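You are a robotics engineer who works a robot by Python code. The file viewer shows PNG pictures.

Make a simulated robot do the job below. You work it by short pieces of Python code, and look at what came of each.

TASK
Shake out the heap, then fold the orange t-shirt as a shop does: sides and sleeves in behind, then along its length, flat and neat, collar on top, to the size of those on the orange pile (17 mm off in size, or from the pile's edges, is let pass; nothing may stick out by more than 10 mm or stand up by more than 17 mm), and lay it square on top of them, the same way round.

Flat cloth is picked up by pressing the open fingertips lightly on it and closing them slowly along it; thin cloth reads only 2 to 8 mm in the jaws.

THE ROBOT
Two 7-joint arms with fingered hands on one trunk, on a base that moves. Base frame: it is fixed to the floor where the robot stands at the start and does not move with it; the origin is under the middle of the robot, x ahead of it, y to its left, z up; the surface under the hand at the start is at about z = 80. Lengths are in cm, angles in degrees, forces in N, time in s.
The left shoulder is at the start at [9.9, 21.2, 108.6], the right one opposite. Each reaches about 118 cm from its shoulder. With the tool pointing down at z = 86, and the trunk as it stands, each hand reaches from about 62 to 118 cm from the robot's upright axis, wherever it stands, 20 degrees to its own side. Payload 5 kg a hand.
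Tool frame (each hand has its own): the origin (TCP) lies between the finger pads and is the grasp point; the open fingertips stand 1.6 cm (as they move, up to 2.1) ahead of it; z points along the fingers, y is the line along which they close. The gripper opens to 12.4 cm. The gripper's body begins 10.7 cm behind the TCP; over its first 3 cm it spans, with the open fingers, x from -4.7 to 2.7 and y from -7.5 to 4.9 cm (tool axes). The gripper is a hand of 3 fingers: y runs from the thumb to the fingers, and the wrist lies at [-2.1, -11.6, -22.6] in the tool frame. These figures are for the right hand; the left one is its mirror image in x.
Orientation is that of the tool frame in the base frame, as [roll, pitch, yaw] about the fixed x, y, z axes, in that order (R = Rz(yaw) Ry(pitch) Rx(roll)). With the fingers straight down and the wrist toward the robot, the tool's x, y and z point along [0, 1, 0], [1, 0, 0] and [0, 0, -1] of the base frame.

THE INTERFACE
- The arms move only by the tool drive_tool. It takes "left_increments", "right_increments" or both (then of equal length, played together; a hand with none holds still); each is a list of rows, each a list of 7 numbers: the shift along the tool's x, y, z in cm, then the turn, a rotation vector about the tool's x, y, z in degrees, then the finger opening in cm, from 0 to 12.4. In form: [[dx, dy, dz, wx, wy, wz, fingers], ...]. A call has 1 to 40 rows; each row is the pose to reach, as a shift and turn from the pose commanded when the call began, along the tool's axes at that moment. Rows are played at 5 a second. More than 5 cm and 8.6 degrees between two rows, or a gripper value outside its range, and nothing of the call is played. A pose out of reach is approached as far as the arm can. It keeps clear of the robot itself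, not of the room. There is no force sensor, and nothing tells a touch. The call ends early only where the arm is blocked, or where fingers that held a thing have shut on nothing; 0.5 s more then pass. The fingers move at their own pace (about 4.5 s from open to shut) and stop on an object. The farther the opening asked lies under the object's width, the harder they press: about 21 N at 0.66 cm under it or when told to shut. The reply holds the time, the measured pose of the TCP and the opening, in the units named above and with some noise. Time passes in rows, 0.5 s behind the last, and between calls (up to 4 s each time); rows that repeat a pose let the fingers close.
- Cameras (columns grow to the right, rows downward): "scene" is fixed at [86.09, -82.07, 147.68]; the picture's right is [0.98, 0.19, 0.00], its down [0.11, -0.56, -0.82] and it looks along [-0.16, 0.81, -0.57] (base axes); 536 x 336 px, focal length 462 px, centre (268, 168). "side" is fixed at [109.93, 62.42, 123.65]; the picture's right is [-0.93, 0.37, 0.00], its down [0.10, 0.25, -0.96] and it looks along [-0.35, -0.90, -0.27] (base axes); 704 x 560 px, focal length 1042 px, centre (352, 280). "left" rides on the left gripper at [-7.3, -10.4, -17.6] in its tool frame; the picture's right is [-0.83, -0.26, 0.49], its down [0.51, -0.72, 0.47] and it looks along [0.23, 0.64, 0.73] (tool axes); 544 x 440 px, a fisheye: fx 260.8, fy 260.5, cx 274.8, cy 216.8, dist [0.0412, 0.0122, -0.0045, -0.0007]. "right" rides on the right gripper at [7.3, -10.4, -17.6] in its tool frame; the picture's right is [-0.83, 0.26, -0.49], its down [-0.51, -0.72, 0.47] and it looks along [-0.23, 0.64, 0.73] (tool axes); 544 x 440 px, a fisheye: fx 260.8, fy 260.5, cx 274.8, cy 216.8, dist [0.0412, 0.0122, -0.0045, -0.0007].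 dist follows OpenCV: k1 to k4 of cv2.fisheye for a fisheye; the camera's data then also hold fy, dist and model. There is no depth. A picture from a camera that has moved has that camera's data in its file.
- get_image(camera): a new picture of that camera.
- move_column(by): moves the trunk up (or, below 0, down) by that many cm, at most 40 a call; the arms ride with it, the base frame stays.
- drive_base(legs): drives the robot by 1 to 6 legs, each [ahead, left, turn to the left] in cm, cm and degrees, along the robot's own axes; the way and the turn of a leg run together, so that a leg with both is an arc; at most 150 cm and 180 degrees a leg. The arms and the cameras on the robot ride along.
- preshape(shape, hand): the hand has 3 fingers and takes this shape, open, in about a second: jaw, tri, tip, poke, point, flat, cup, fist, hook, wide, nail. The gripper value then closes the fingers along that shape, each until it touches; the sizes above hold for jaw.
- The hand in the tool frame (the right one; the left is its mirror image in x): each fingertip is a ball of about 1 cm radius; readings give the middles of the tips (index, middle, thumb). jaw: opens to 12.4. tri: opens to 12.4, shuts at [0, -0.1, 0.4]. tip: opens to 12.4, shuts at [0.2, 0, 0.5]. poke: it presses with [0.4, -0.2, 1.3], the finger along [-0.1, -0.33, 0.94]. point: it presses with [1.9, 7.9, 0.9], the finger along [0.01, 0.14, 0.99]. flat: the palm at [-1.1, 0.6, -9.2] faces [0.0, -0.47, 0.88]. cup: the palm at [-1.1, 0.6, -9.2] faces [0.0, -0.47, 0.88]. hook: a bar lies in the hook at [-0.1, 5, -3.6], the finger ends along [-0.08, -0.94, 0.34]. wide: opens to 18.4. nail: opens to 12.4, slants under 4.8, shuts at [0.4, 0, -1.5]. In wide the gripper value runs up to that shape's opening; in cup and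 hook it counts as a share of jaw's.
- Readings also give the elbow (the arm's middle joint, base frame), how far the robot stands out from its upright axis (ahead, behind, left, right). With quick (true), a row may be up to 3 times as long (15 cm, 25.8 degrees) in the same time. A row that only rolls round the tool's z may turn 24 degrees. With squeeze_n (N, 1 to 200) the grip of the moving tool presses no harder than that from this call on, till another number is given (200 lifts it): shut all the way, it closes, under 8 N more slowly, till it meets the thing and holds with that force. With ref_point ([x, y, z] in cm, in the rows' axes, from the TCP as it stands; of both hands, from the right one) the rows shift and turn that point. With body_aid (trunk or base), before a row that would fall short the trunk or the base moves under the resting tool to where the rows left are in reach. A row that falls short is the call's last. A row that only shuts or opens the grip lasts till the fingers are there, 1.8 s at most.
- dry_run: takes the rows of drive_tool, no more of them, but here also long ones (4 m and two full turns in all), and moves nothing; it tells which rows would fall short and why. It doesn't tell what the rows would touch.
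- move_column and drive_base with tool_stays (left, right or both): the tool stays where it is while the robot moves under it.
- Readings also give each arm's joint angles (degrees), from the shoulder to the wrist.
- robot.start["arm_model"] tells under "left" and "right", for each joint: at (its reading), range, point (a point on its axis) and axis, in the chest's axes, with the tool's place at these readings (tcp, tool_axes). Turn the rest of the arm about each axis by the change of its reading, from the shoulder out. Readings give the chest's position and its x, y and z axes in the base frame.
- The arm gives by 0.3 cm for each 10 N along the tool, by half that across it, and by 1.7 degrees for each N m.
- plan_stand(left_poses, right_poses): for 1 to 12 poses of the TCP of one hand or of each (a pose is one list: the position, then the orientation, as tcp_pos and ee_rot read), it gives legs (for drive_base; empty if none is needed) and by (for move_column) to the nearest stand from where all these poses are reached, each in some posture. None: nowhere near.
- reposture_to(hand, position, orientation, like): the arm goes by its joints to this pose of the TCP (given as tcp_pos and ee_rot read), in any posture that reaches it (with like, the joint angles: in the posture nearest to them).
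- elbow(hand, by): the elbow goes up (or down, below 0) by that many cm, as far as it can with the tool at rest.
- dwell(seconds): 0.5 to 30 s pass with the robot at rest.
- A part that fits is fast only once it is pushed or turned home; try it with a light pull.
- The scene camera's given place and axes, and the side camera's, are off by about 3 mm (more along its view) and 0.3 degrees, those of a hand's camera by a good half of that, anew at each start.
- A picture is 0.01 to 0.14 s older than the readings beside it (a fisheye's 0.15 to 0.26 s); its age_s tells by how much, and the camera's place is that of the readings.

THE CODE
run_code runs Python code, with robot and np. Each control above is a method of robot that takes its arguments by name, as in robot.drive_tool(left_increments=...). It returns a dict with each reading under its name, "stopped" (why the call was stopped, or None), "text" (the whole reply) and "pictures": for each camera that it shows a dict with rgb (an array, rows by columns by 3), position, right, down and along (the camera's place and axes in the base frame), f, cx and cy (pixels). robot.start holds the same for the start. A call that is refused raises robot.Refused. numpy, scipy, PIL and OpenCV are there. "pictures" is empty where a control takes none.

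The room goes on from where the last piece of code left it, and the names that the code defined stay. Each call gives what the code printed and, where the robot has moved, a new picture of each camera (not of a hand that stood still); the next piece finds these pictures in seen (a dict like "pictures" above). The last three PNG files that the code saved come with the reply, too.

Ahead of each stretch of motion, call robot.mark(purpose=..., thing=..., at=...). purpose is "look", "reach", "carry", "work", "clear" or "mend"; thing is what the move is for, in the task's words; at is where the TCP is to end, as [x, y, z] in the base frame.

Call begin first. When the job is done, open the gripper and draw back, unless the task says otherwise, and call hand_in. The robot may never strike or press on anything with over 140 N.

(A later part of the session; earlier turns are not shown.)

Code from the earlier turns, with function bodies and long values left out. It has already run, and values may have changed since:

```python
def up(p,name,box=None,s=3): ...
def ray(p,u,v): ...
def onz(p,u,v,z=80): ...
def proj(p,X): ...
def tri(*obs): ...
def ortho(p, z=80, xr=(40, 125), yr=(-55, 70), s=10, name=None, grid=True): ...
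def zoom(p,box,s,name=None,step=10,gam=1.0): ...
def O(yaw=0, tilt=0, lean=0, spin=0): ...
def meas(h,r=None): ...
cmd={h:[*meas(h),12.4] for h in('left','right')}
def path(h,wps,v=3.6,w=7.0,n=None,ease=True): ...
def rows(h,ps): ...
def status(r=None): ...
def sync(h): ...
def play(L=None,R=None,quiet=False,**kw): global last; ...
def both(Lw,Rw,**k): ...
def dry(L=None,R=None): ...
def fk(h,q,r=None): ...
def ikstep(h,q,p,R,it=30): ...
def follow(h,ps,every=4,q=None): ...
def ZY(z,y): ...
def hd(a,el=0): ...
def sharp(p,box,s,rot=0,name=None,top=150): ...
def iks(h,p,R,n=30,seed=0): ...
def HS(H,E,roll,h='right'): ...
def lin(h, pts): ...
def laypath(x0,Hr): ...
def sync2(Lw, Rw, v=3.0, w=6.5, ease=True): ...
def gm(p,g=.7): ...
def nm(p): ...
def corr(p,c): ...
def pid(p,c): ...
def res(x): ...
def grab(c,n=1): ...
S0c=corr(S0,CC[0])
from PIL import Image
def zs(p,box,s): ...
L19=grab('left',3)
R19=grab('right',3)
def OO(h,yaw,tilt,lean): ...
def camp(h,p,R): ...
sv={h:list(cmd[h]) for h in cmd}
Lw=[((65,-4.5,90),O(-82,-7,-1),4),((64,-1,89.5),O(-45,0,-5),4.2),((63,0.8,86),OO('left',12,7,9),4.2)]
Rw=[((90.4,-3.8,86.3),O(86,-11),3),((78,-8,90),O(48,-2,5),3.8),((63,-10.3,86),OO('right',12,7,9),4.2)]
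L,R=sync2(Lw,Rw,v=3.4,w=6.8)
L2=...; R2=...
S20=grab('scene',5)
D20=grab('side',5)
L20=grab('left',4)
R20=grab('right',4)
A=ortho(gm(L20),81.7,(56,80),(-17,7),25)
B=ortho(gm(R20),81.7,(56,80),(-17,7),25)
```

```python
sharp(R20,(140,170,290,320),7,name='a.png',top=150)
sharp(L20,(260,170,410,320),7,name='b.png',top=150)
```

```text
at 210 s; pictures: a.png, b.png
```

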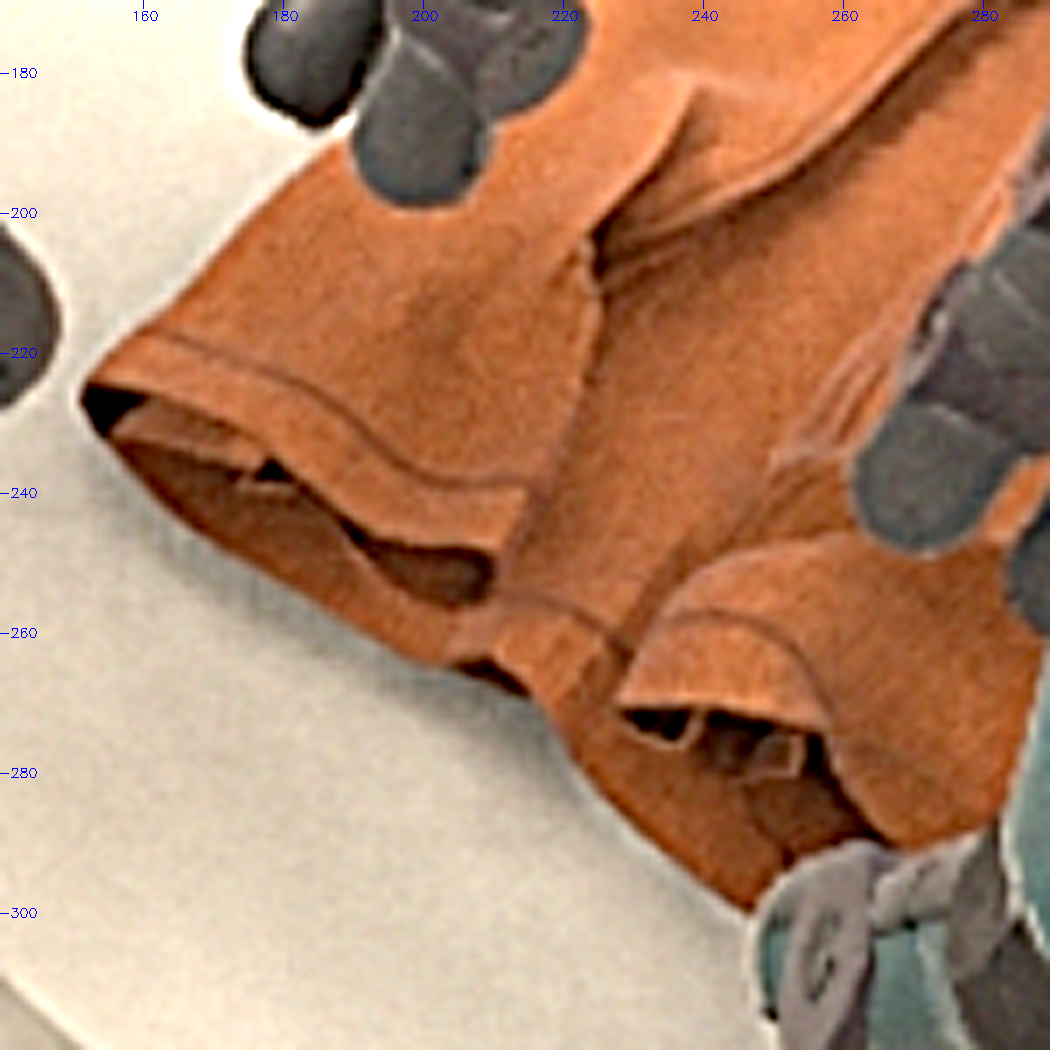

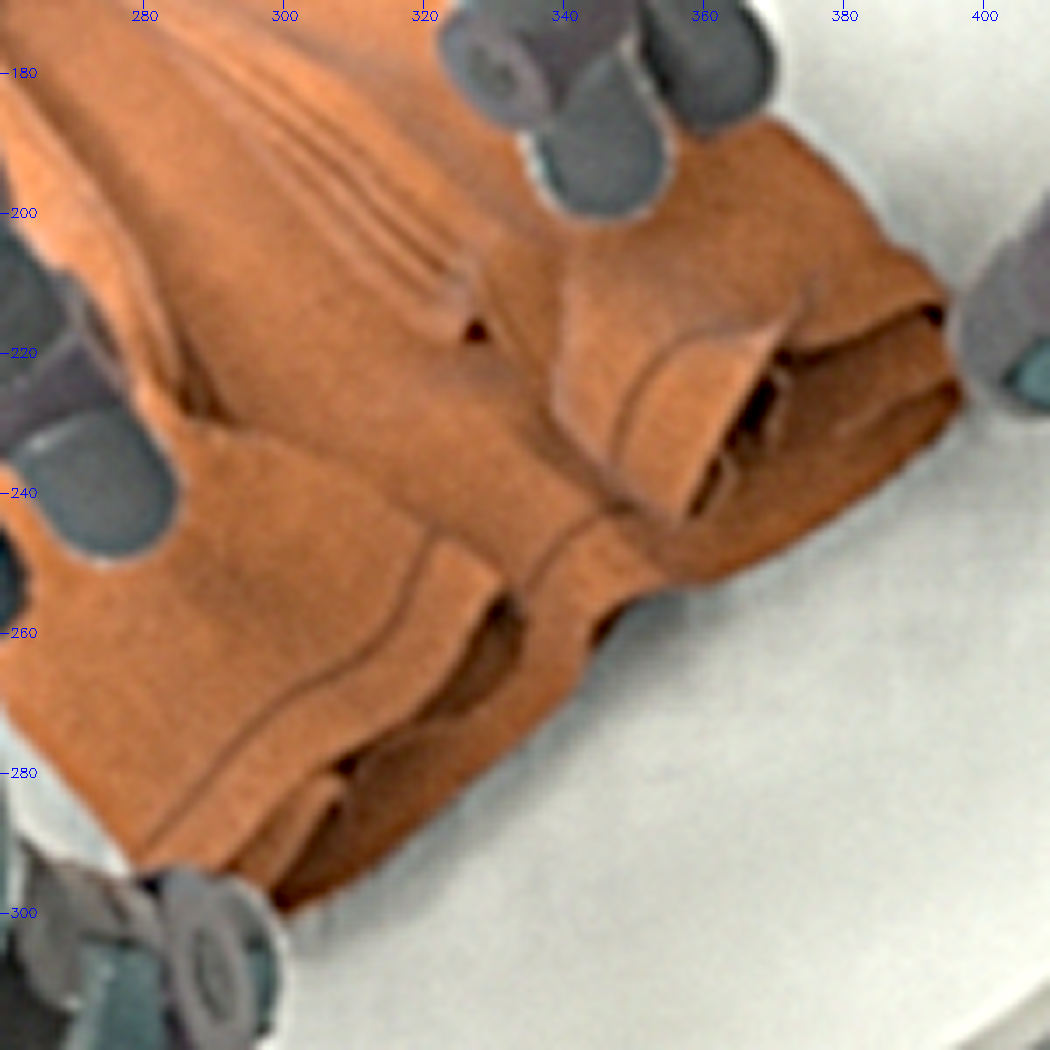

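```python
robot.mark(purpose='reach',thing='hem corners of the orange t-shirt',at=[62.7,-10.4,82.6])
L,R=sync2([((62.7,0.2,82.25),None,3.8)],[((62.7,-10.4,82.65),None,3.8)],v=1.2)
play(L,R)
S21=grab('scene',3); D21=grab('side',3); L21=grab('left',4); R21=grab('right',4)
sharp(R21,(120,140,330,350),5,name='a.png',top=150)
sharp(L21,(220,140,430,350),5,name='b.png',top=150)
```

```text
TEXT ["left joints allow a turn about the tool's z of: [240.0, -90.0]", "right joints allow a turn about the tool's z of: [100.0, -240.0]"]
left [62.62  0.26 82.33] [173.0, 8.9, 76.7] gap 3.57 err [-0.08  0.06  0.08] 0.2 J [100.6, 43.5, -71.2, 134.5, 37.3, -82.0, 75.0] elb [43.81, 51.6, 93.52]
right [ 62.74 -10.43  82.63] [172.6, -9.0, 103.1] gap 3.76 err [ 0.04 -0.03 -0.02] 0.3 J [110.3, 60.2, -81.0, 137.1, 42.6, -67.1, 73.9] elb [35.9, -60.89, 101.59]
t 211.6 stopped None
at 212 s; pictures: scene, right, left, side, a.png, b.png
```

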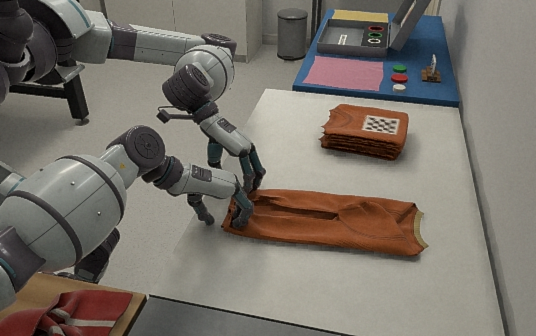

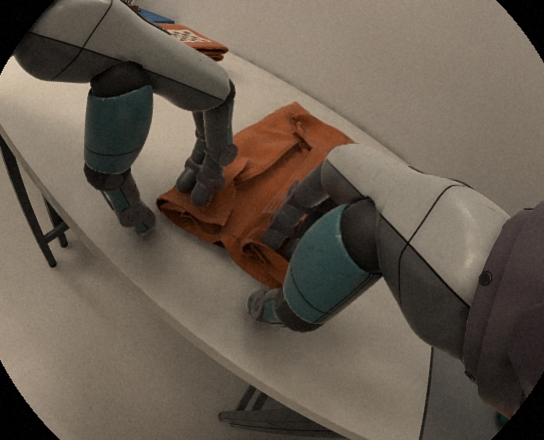

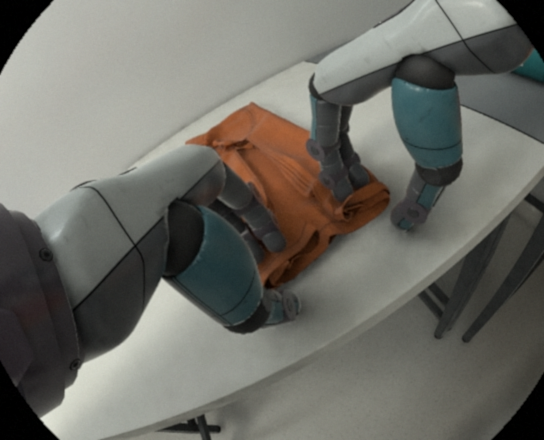

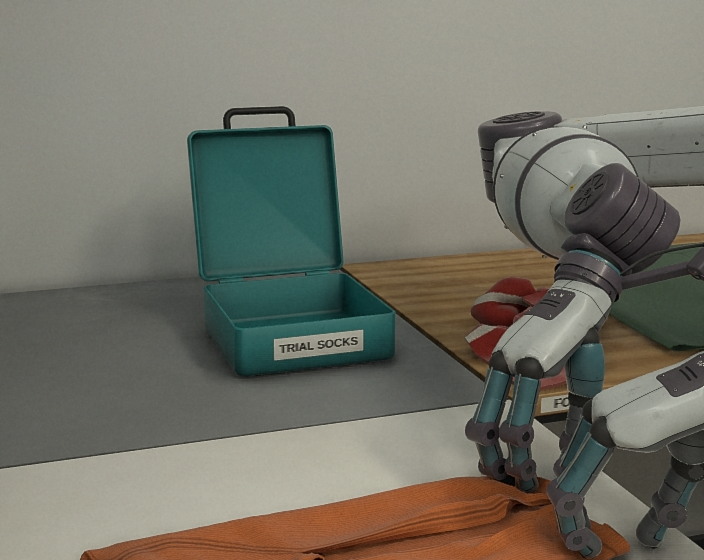

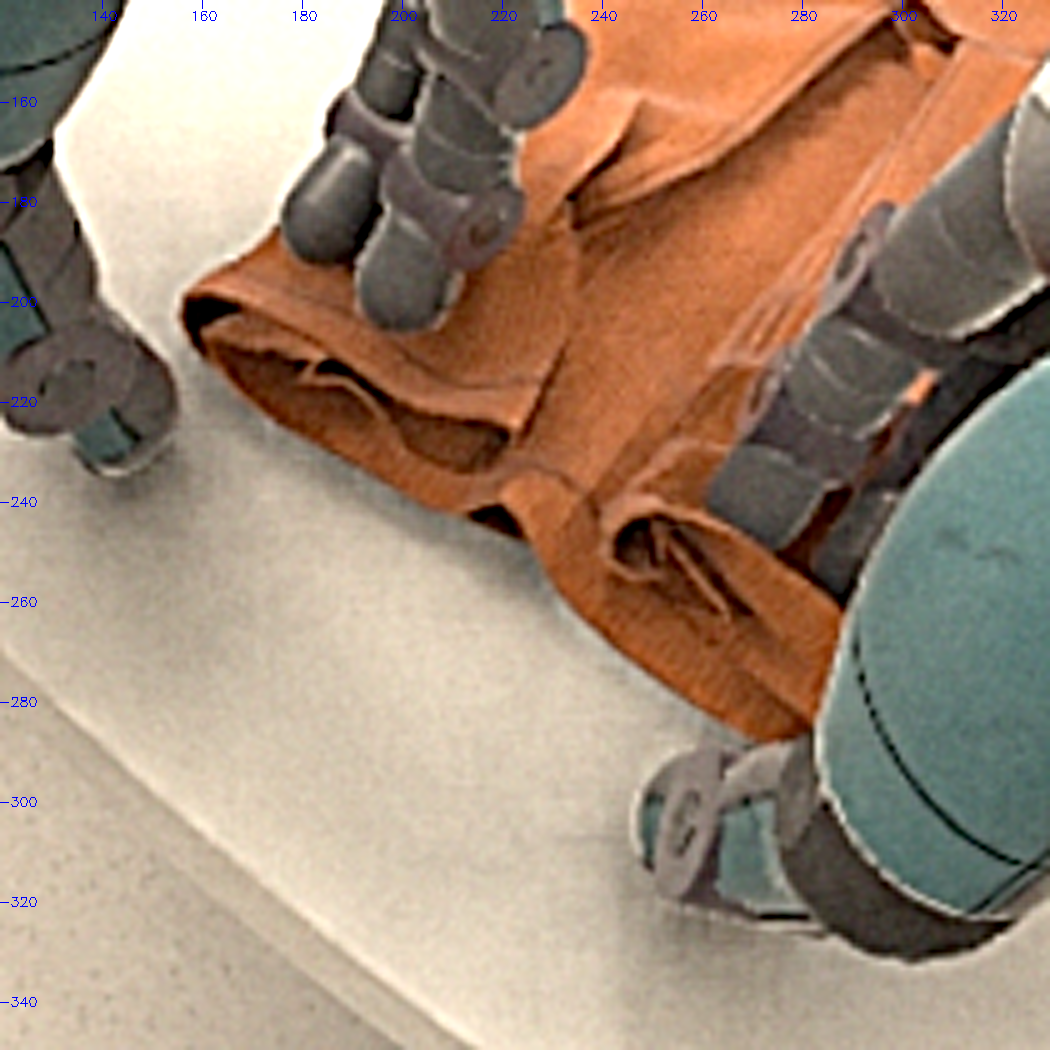

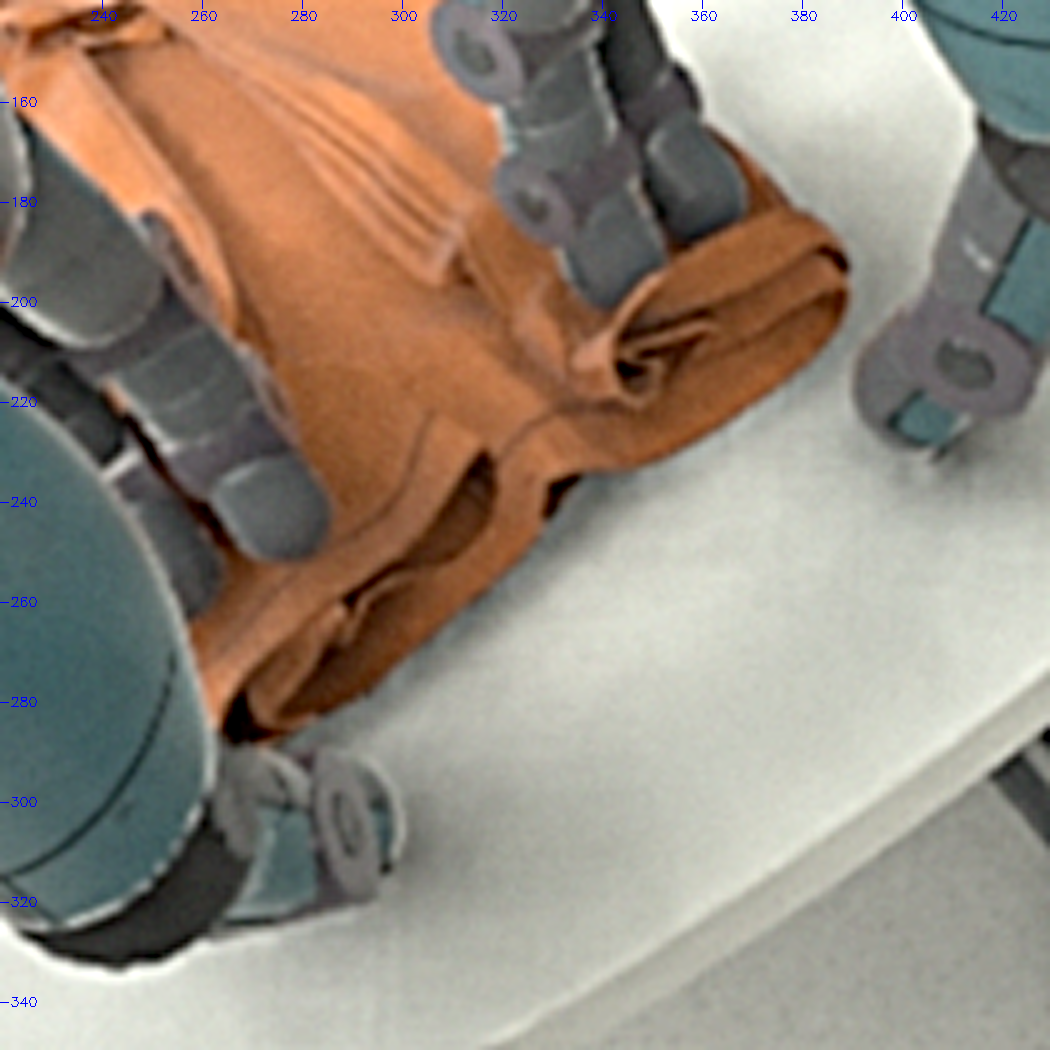

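```python
robot.mark(purpose='work',thing='orange t-shirt: pinch the hem',at=[64.5,-10,82.7])
def pinch(h,sgn,dz0=0,dz1=0,n=9,extra=3,k=0.48):
    # sgn +1: fingers stay, -1: thumb stays
    p,r,g=cmd[h]; y=r.apply([0,1,0]); out=[]
    for i in range(1,n+1):
        s=i/n
        out.append((p+sgn*y*g*k*s+[0,0,dz0*min(1,3*s)+dz1*s],r,g*(1-s)))
    return out+[out[-1]]*extra
play(pinch('left',1,-0.03,-0.05),pinch('right',1,-0.17,-0.05))
L21=grab('left',4); R21=grab('right',4)
sharp(R21,(120,140,330,350),5,name='a.png',top=150)
sharp(L21,(220,140,430,350),5,name='b.png',top=150)
```

```text
TEXT ["left joints allow a turn about the tool's z of: [240.0, -90.0]", "right joints allow a turn about the tool's z of: [100.0, -230.0]"]
left [64.37 -0.12 82.42] [172.9, 8.9, 76.8] gap 0.53 err [-0.1   0.06  0.03] 0.1 J [100.8, 42.6, -70.9, 132.0, 37.7, -81.0, 73.7] elb [44.31, 51.01, 93.5]
right [ 64.54 -10.06  82.78] [172.6, -9.0, 103.2] gap 0.0 err [ 0.07 -0.04  0.13] 0.3 J [111.4, 58.9, -81.8, 134.6, 43.4, -66.2, 73.2] elb [36.91, -60.29, 101.99]
t 214.5 stopped None
at 215 s; pictures: scene, right, left, side, a.png, b.png
```

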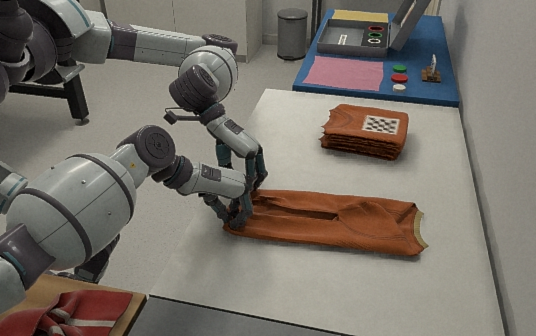

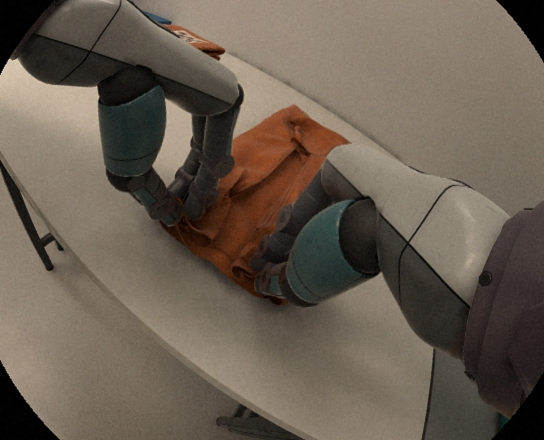

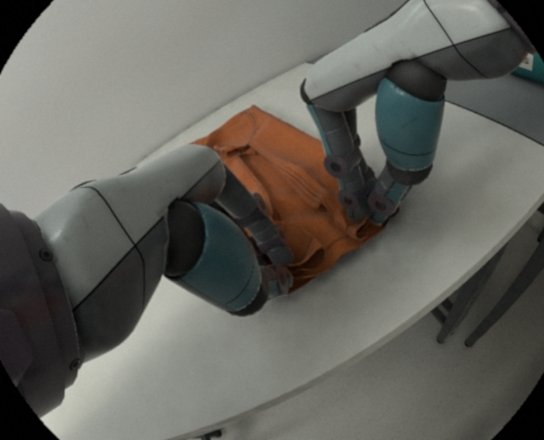

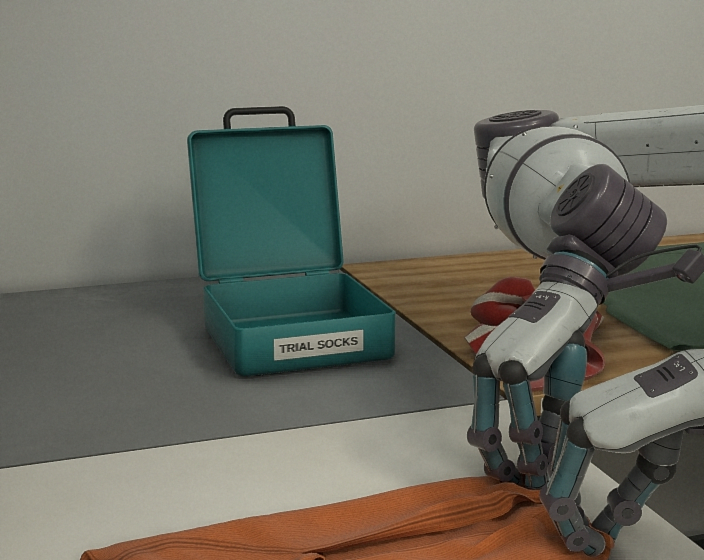

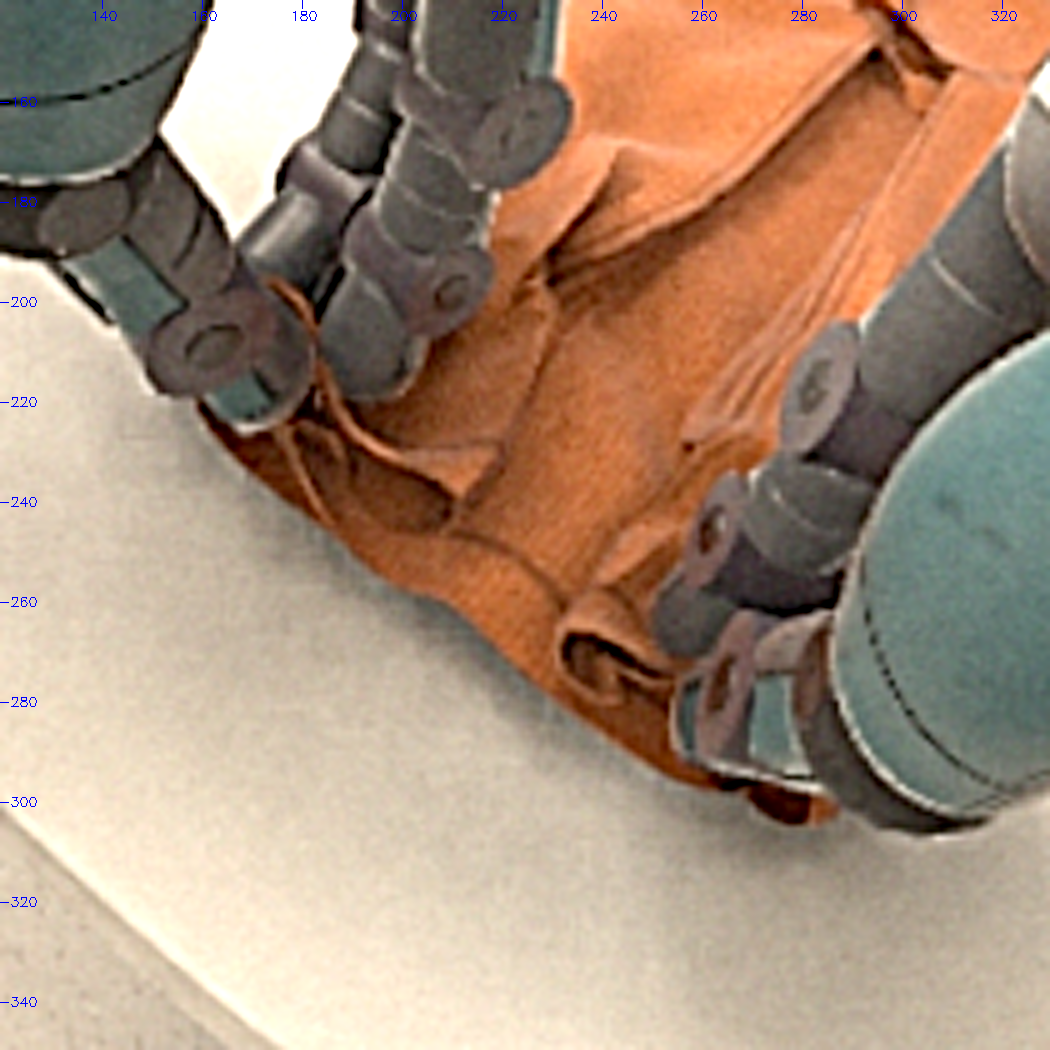

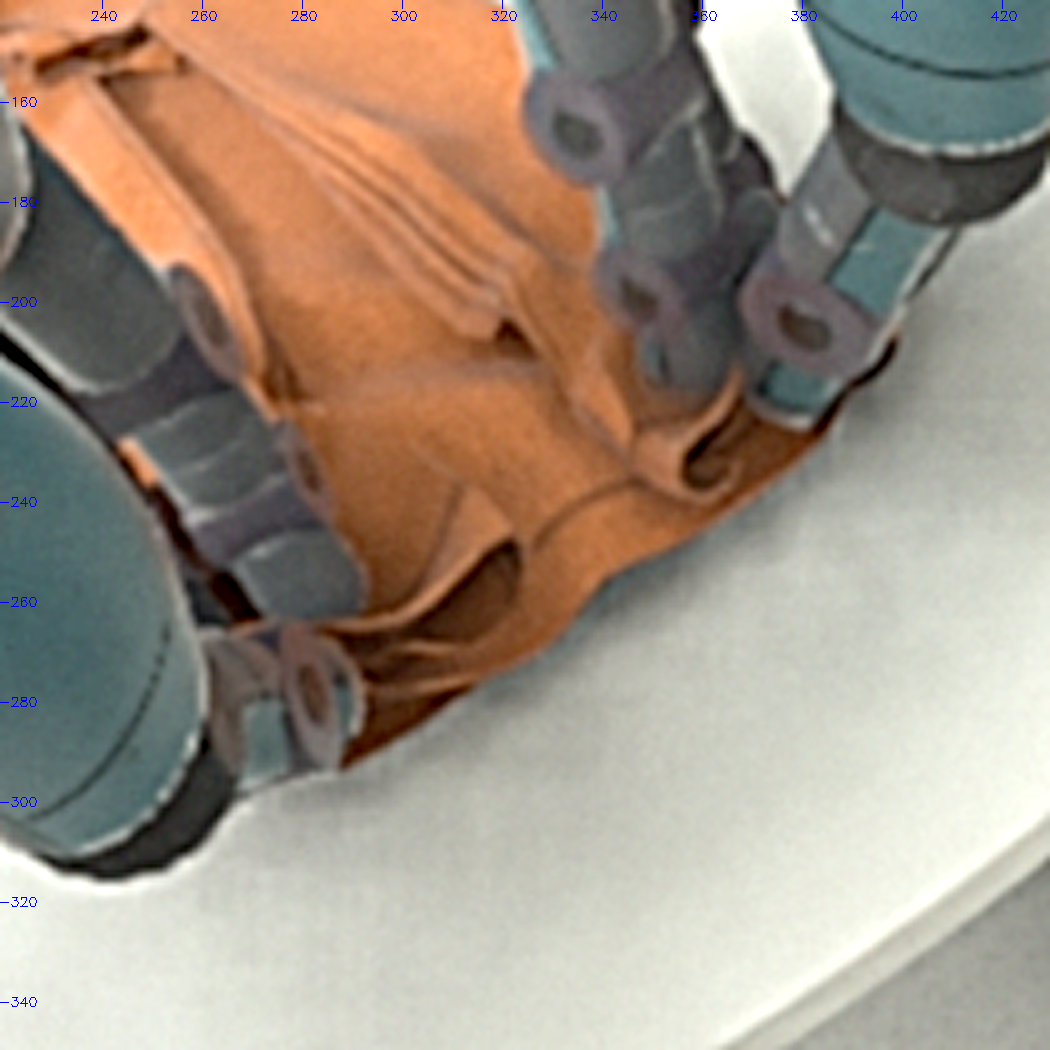

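```python
robot.mark(purpose='work',thing='orange t-shirt: fold the hem up to the shoulders',at=[65,-10,85.5])
L=lin('left',[(cmd['left'][0]+[0.3,0,2.8],None,None,4)]);R=lin('right',[(cmd['right'][0]+[0.3,0,2.8],None,None,4)])
play(L,R)
S22=grab('scene',3);L22=grab('left',4); R22=grab('right',4)
sharp(R22,(120,140,330,350),5,name='a.png',top=150)
sharp(L22,(220,140,430,350),5,name='b.png',top=150)
sharp(S22,(195,170,295,250),9,name='c.png',top=150)
```

```text
TEXT ["left joints allow a turn about the tool's z of: [240.0, -90.0]", "right joints allow a turn about the tool's z of: [100.0, -230.0]"]
left [64.78 -0.16 85.21] [172.9, 8.9, 76.7] gap 0.0 err [0.01 0.02 0.02] 0.2 J [103.4, 42.2, -69.6, 131.9, 41.1, -82.4, 73.3] elb [45.08, 50.8, 95.09]
right [64.78 -9.98 85.43] [172.6, -9.0, 103.2] gap 0.0 err [ 0.01  0.04 -0.02] 0.3 J [113.4, 58.7, -80.0, 134.6, 47.0, -67.8, 72.1] elb [37.2, -60.22, 103.0]
t 216.0 stopped None
at 217 s; pictures: scene, right, left, side, a.png, b.png, c.png
```

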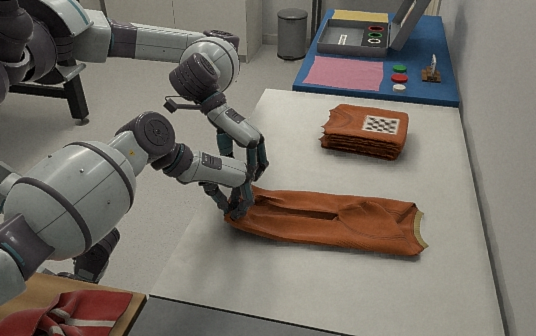

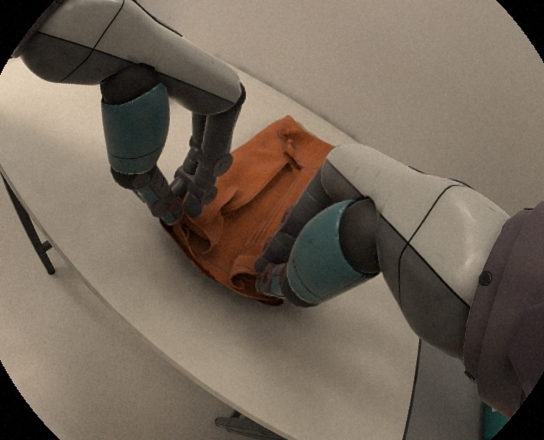

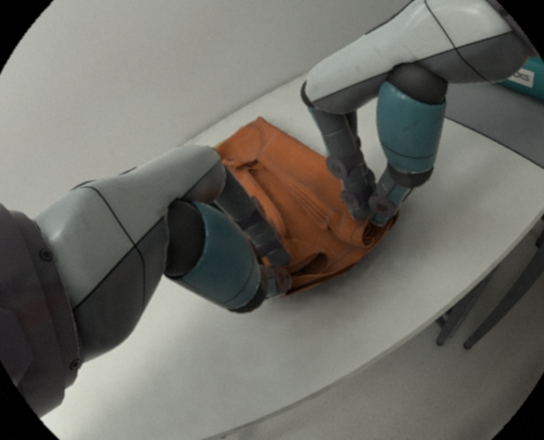

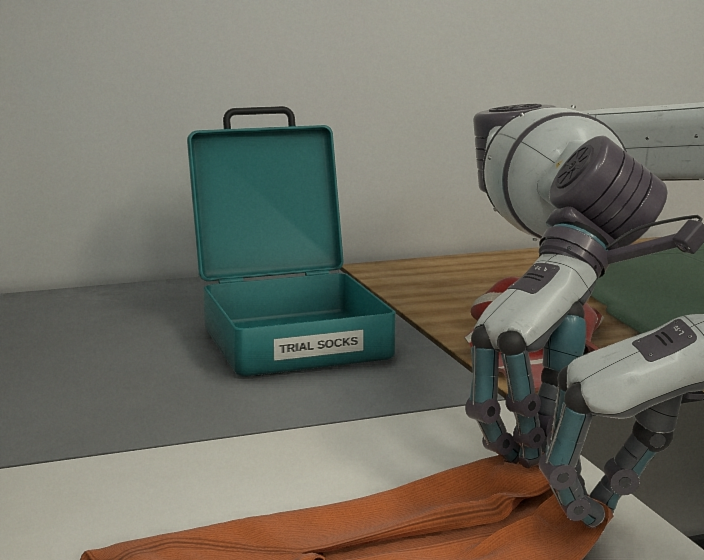

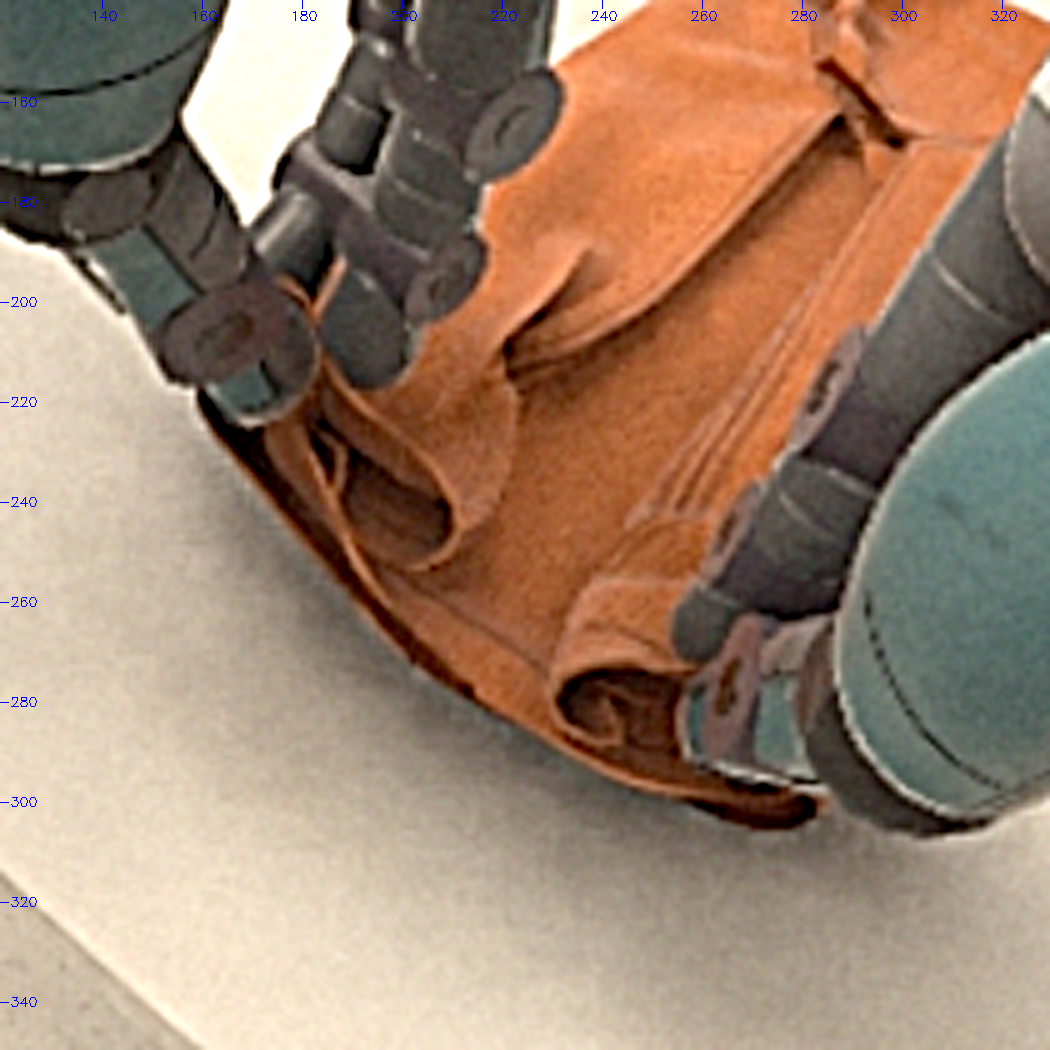

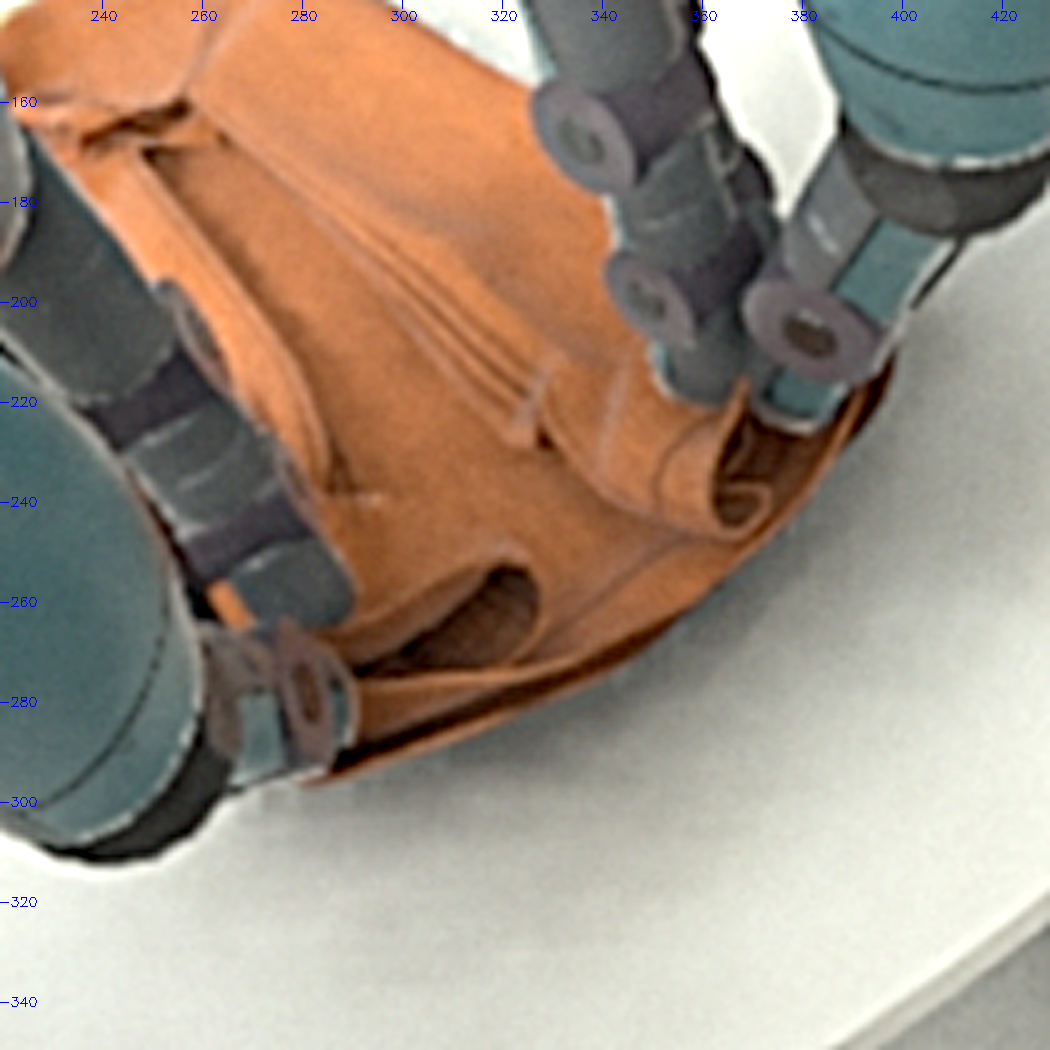

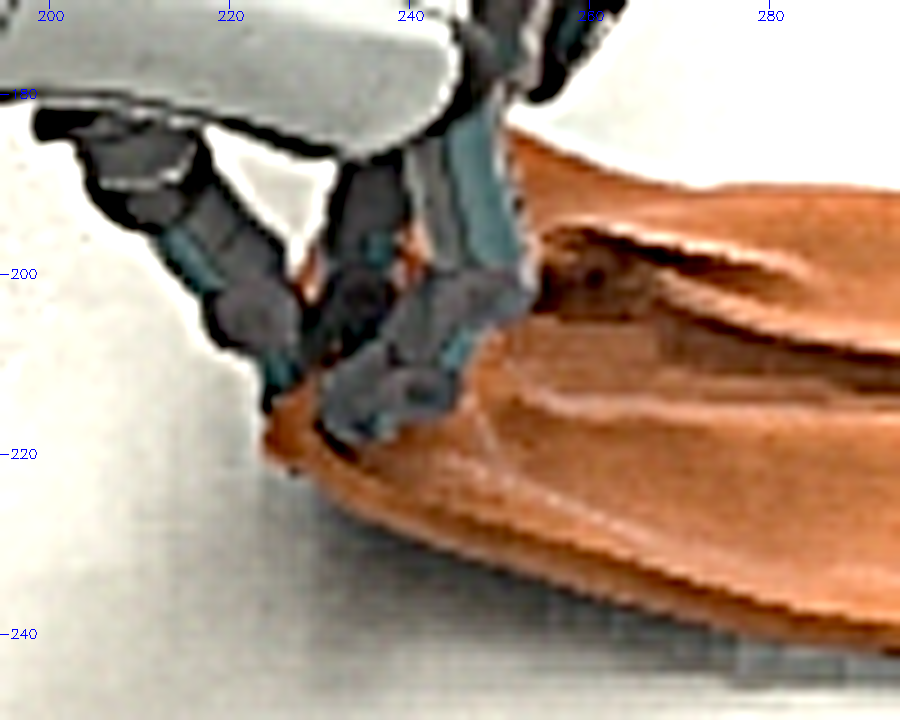

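```python
robot.mark(purpose='work',thing='orange t-shirt: fold the hem up to the shoulders',at=[97,-9.8,88.5])
W=[((67.5,91),(11,5,10),0),((73.5,95.6),(10,3,11),.1),((82,97.5),(8,0,12),.2),((91,95),(7,-2,13),.3),((97,88.5),(6,-4,14),.4)]
Lw=[((x,-0.18+dy*1.5,z),OO('left',*o),0) for (x,z),o,dy in W]
Rw=[((x,-10.0+dy*0.5,z+.2),OO('right',*o),0) for (x,z),o,dy in W]
L,R=sync2(Lw,Rw,v=2.4)
play(L,R)
S23=grab('scene',5);L23=grab('left',4); R23=grab('right',4)
sharp(S23,(290,150,450,270),7,name='a.png',top=170)
A=ortho(gm(L23),81.7,(78,108),(-17,8),22);B=ortho(gm(R23),81.7,(78,108),(-17,8),22)
Image.fromarray(np.hstack([A,B])).save('b.png')
```

```text
TEXT ["left joints allow a turn about the tool's z of: [90.0, -100.0]", "right joints allow a turn about the tool's z of: [100.0, -80.0]"]
left [96.94  0.33 88.46] [-175.9, 13.7, 84.7] gap 0.0 err [-0.06 -0.09 -0.04] 0.4 J [113.7, 22.4, -65.0, 71.6, 60.9, -71.4, 43.4] elb [54.6, 36.4, 100.2]
right [97.02 -9.86 88.7 ] [-176.1, -13.9, 95.2] gap 0.0 err [ 0.02 -0.06  0.  ] 0.3 J [120.6, 32.5, -77.4, 73.8, 73.1, -63.5, 40.9] elb [52.0, -43.99, 105.2]
t 221.8 stopped None
at 223 s; pictures: scene, right, left, side, a.png, b.png
```

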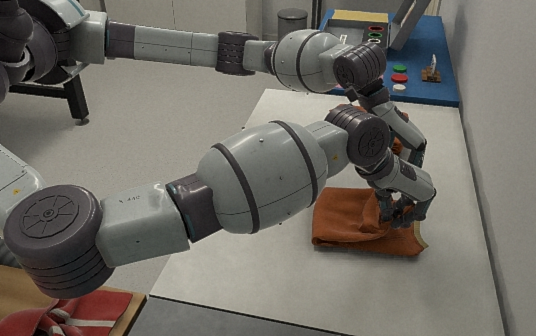

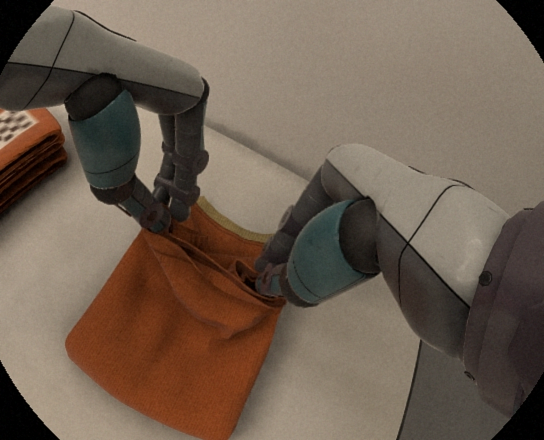

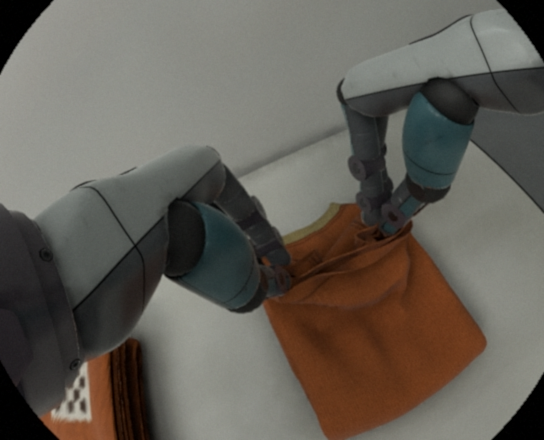

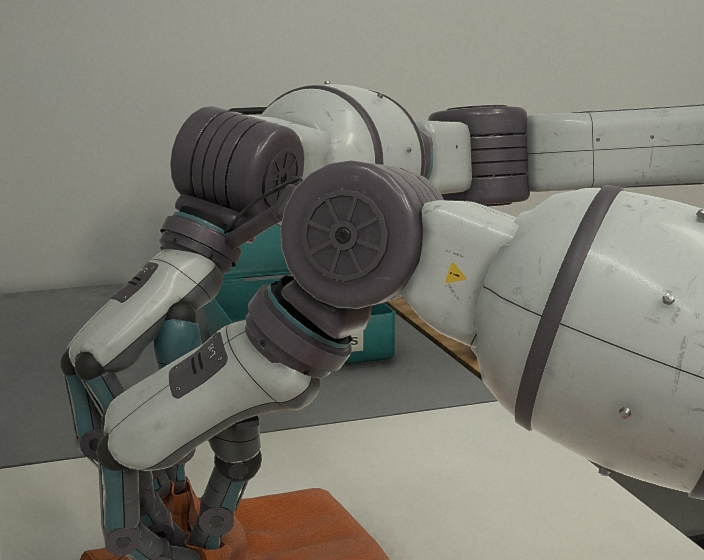

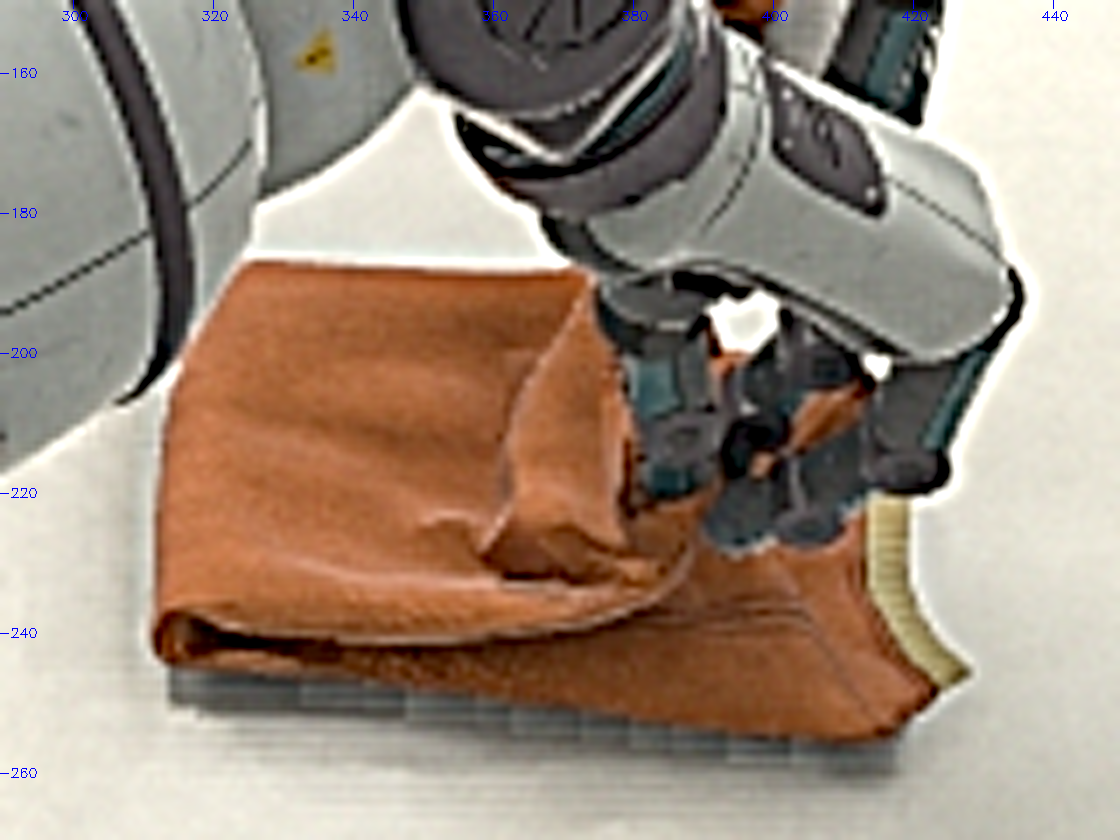

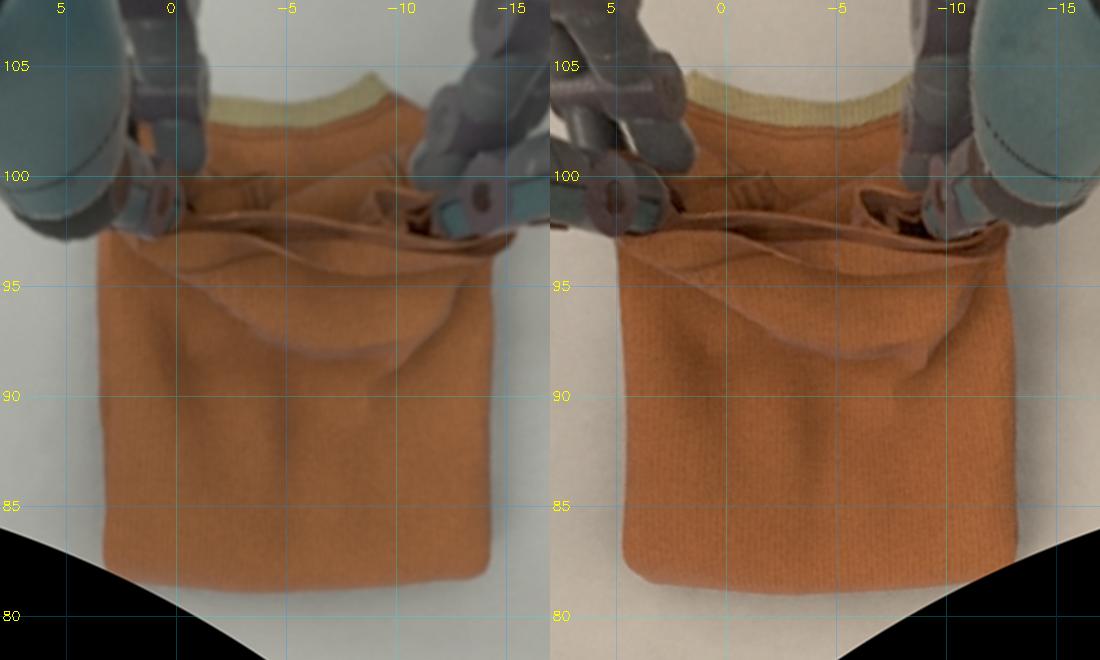

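```python
sharp(R23,(110,180,310,380),5,name='a.png',top=150)
sharp(L23,(240,180,440,380),5,name='b.png',top=150)
ortho(gm(S23),81.7,(78,108),(-17,8),25,'c.png')
```

```text
at 223 s; pictures: a.png, b.png, c.png
```

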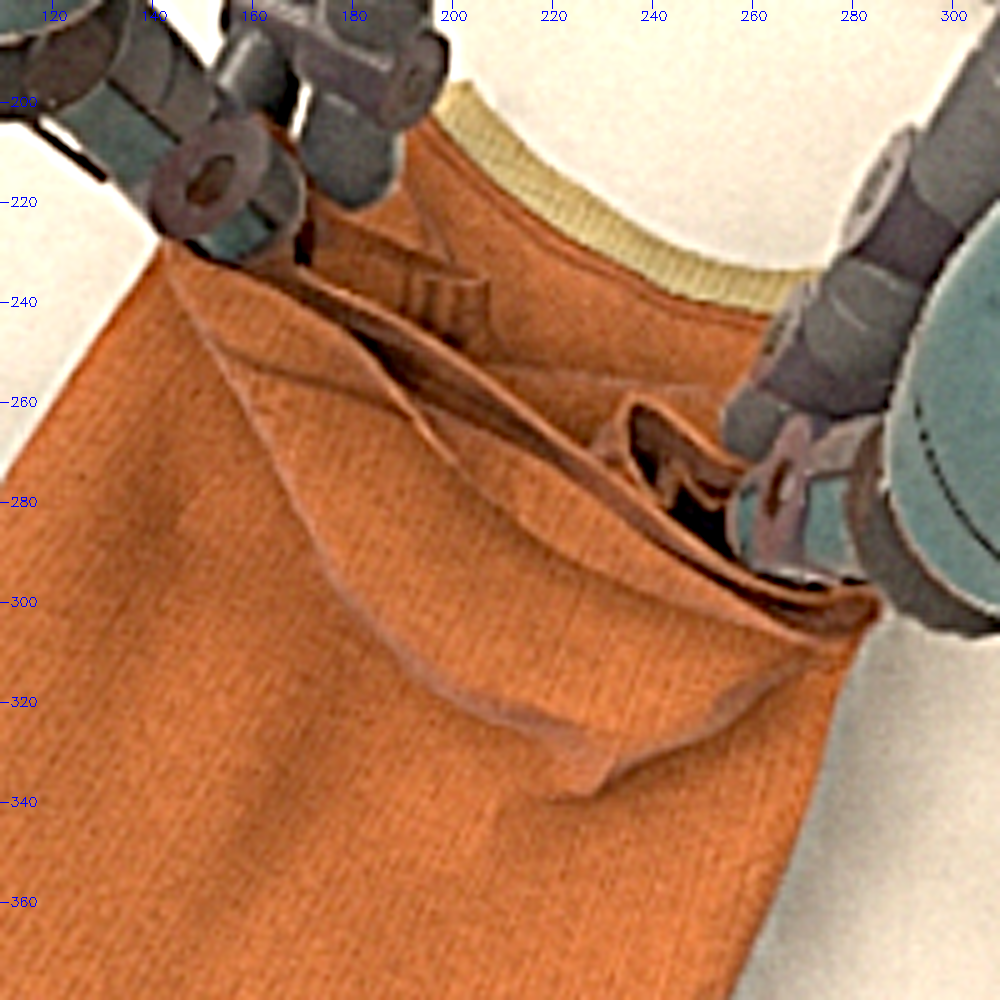

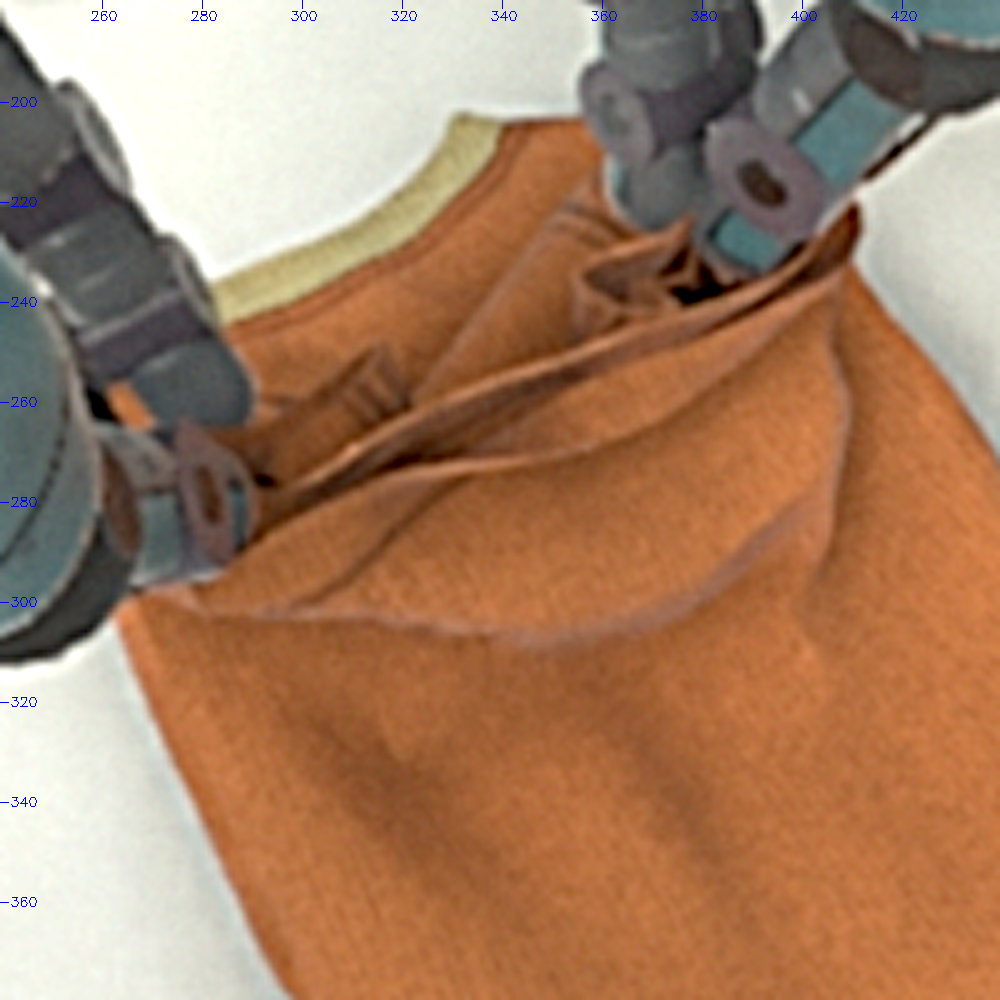

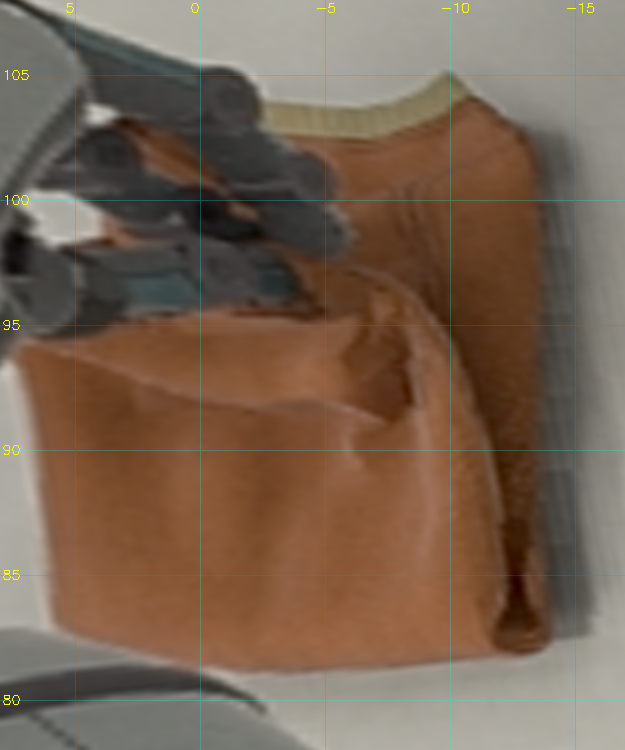

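```python
robot.mark(purpose='work',thing='orange t-shirt: fold the hem up to the shoulders',at=[101.2,-10.3,84.3])
Lw=[((100.6,0.8,88.2),OO('left',6,-6,13.5),0),((101.2,0.9,84.2),OO('left',6,-9,13),0)]
Rw=[((100.6,-10.2,88.4),OO('right',6,-6,13.5),0),((101.2,-10.3,84.4),OO('right',6,-9,13),0)]
L,R=sync2(Lw,Rw,v=1.3)
play(L,R)
S24=grab('scene',5);L24=grab('left',4); R24=grab('right',4)
sharp(S24,(290,150,450,270),7,name='a.png',top=170)
A=ortho(gm(L24),82,(78,108),(-17,8),22);B=ortho(gm(R24),82,(78,108),(-17,8),22)
Image.fromarray(np.hstack([A,B])).save('b.png')
```

```text
TEXT ["left joints allow a turn about the tool's z of: [60.0, -70.0]", "right joints allow a turn about the tool's z of: [80.0, -50.0]"]
left [101.14   0.91  84.23] [-170.8, 13.0, 86.0] gap 0.0 err [-0.06  0.01  0.03] 0.2 J [114.0, 15.8, -64.3, 55.4, 63.2, -70.7, 34.3] elb [56.1, 31.1, 100.09]
right [101.19 -10.36  84.42] [-170.8, -12.9, 94.0] gap 0.0 err [-0.01 -0.06  0.02] 0.1 J [119.8, 25.1, -77.7, 57.6, 77.4, -64.6, 31.1] elb [54.5, -38.29, 104.29]
t 225.2 stopped None
at 225 s; pictures: scene, right, left, side, a.png, b.png
```

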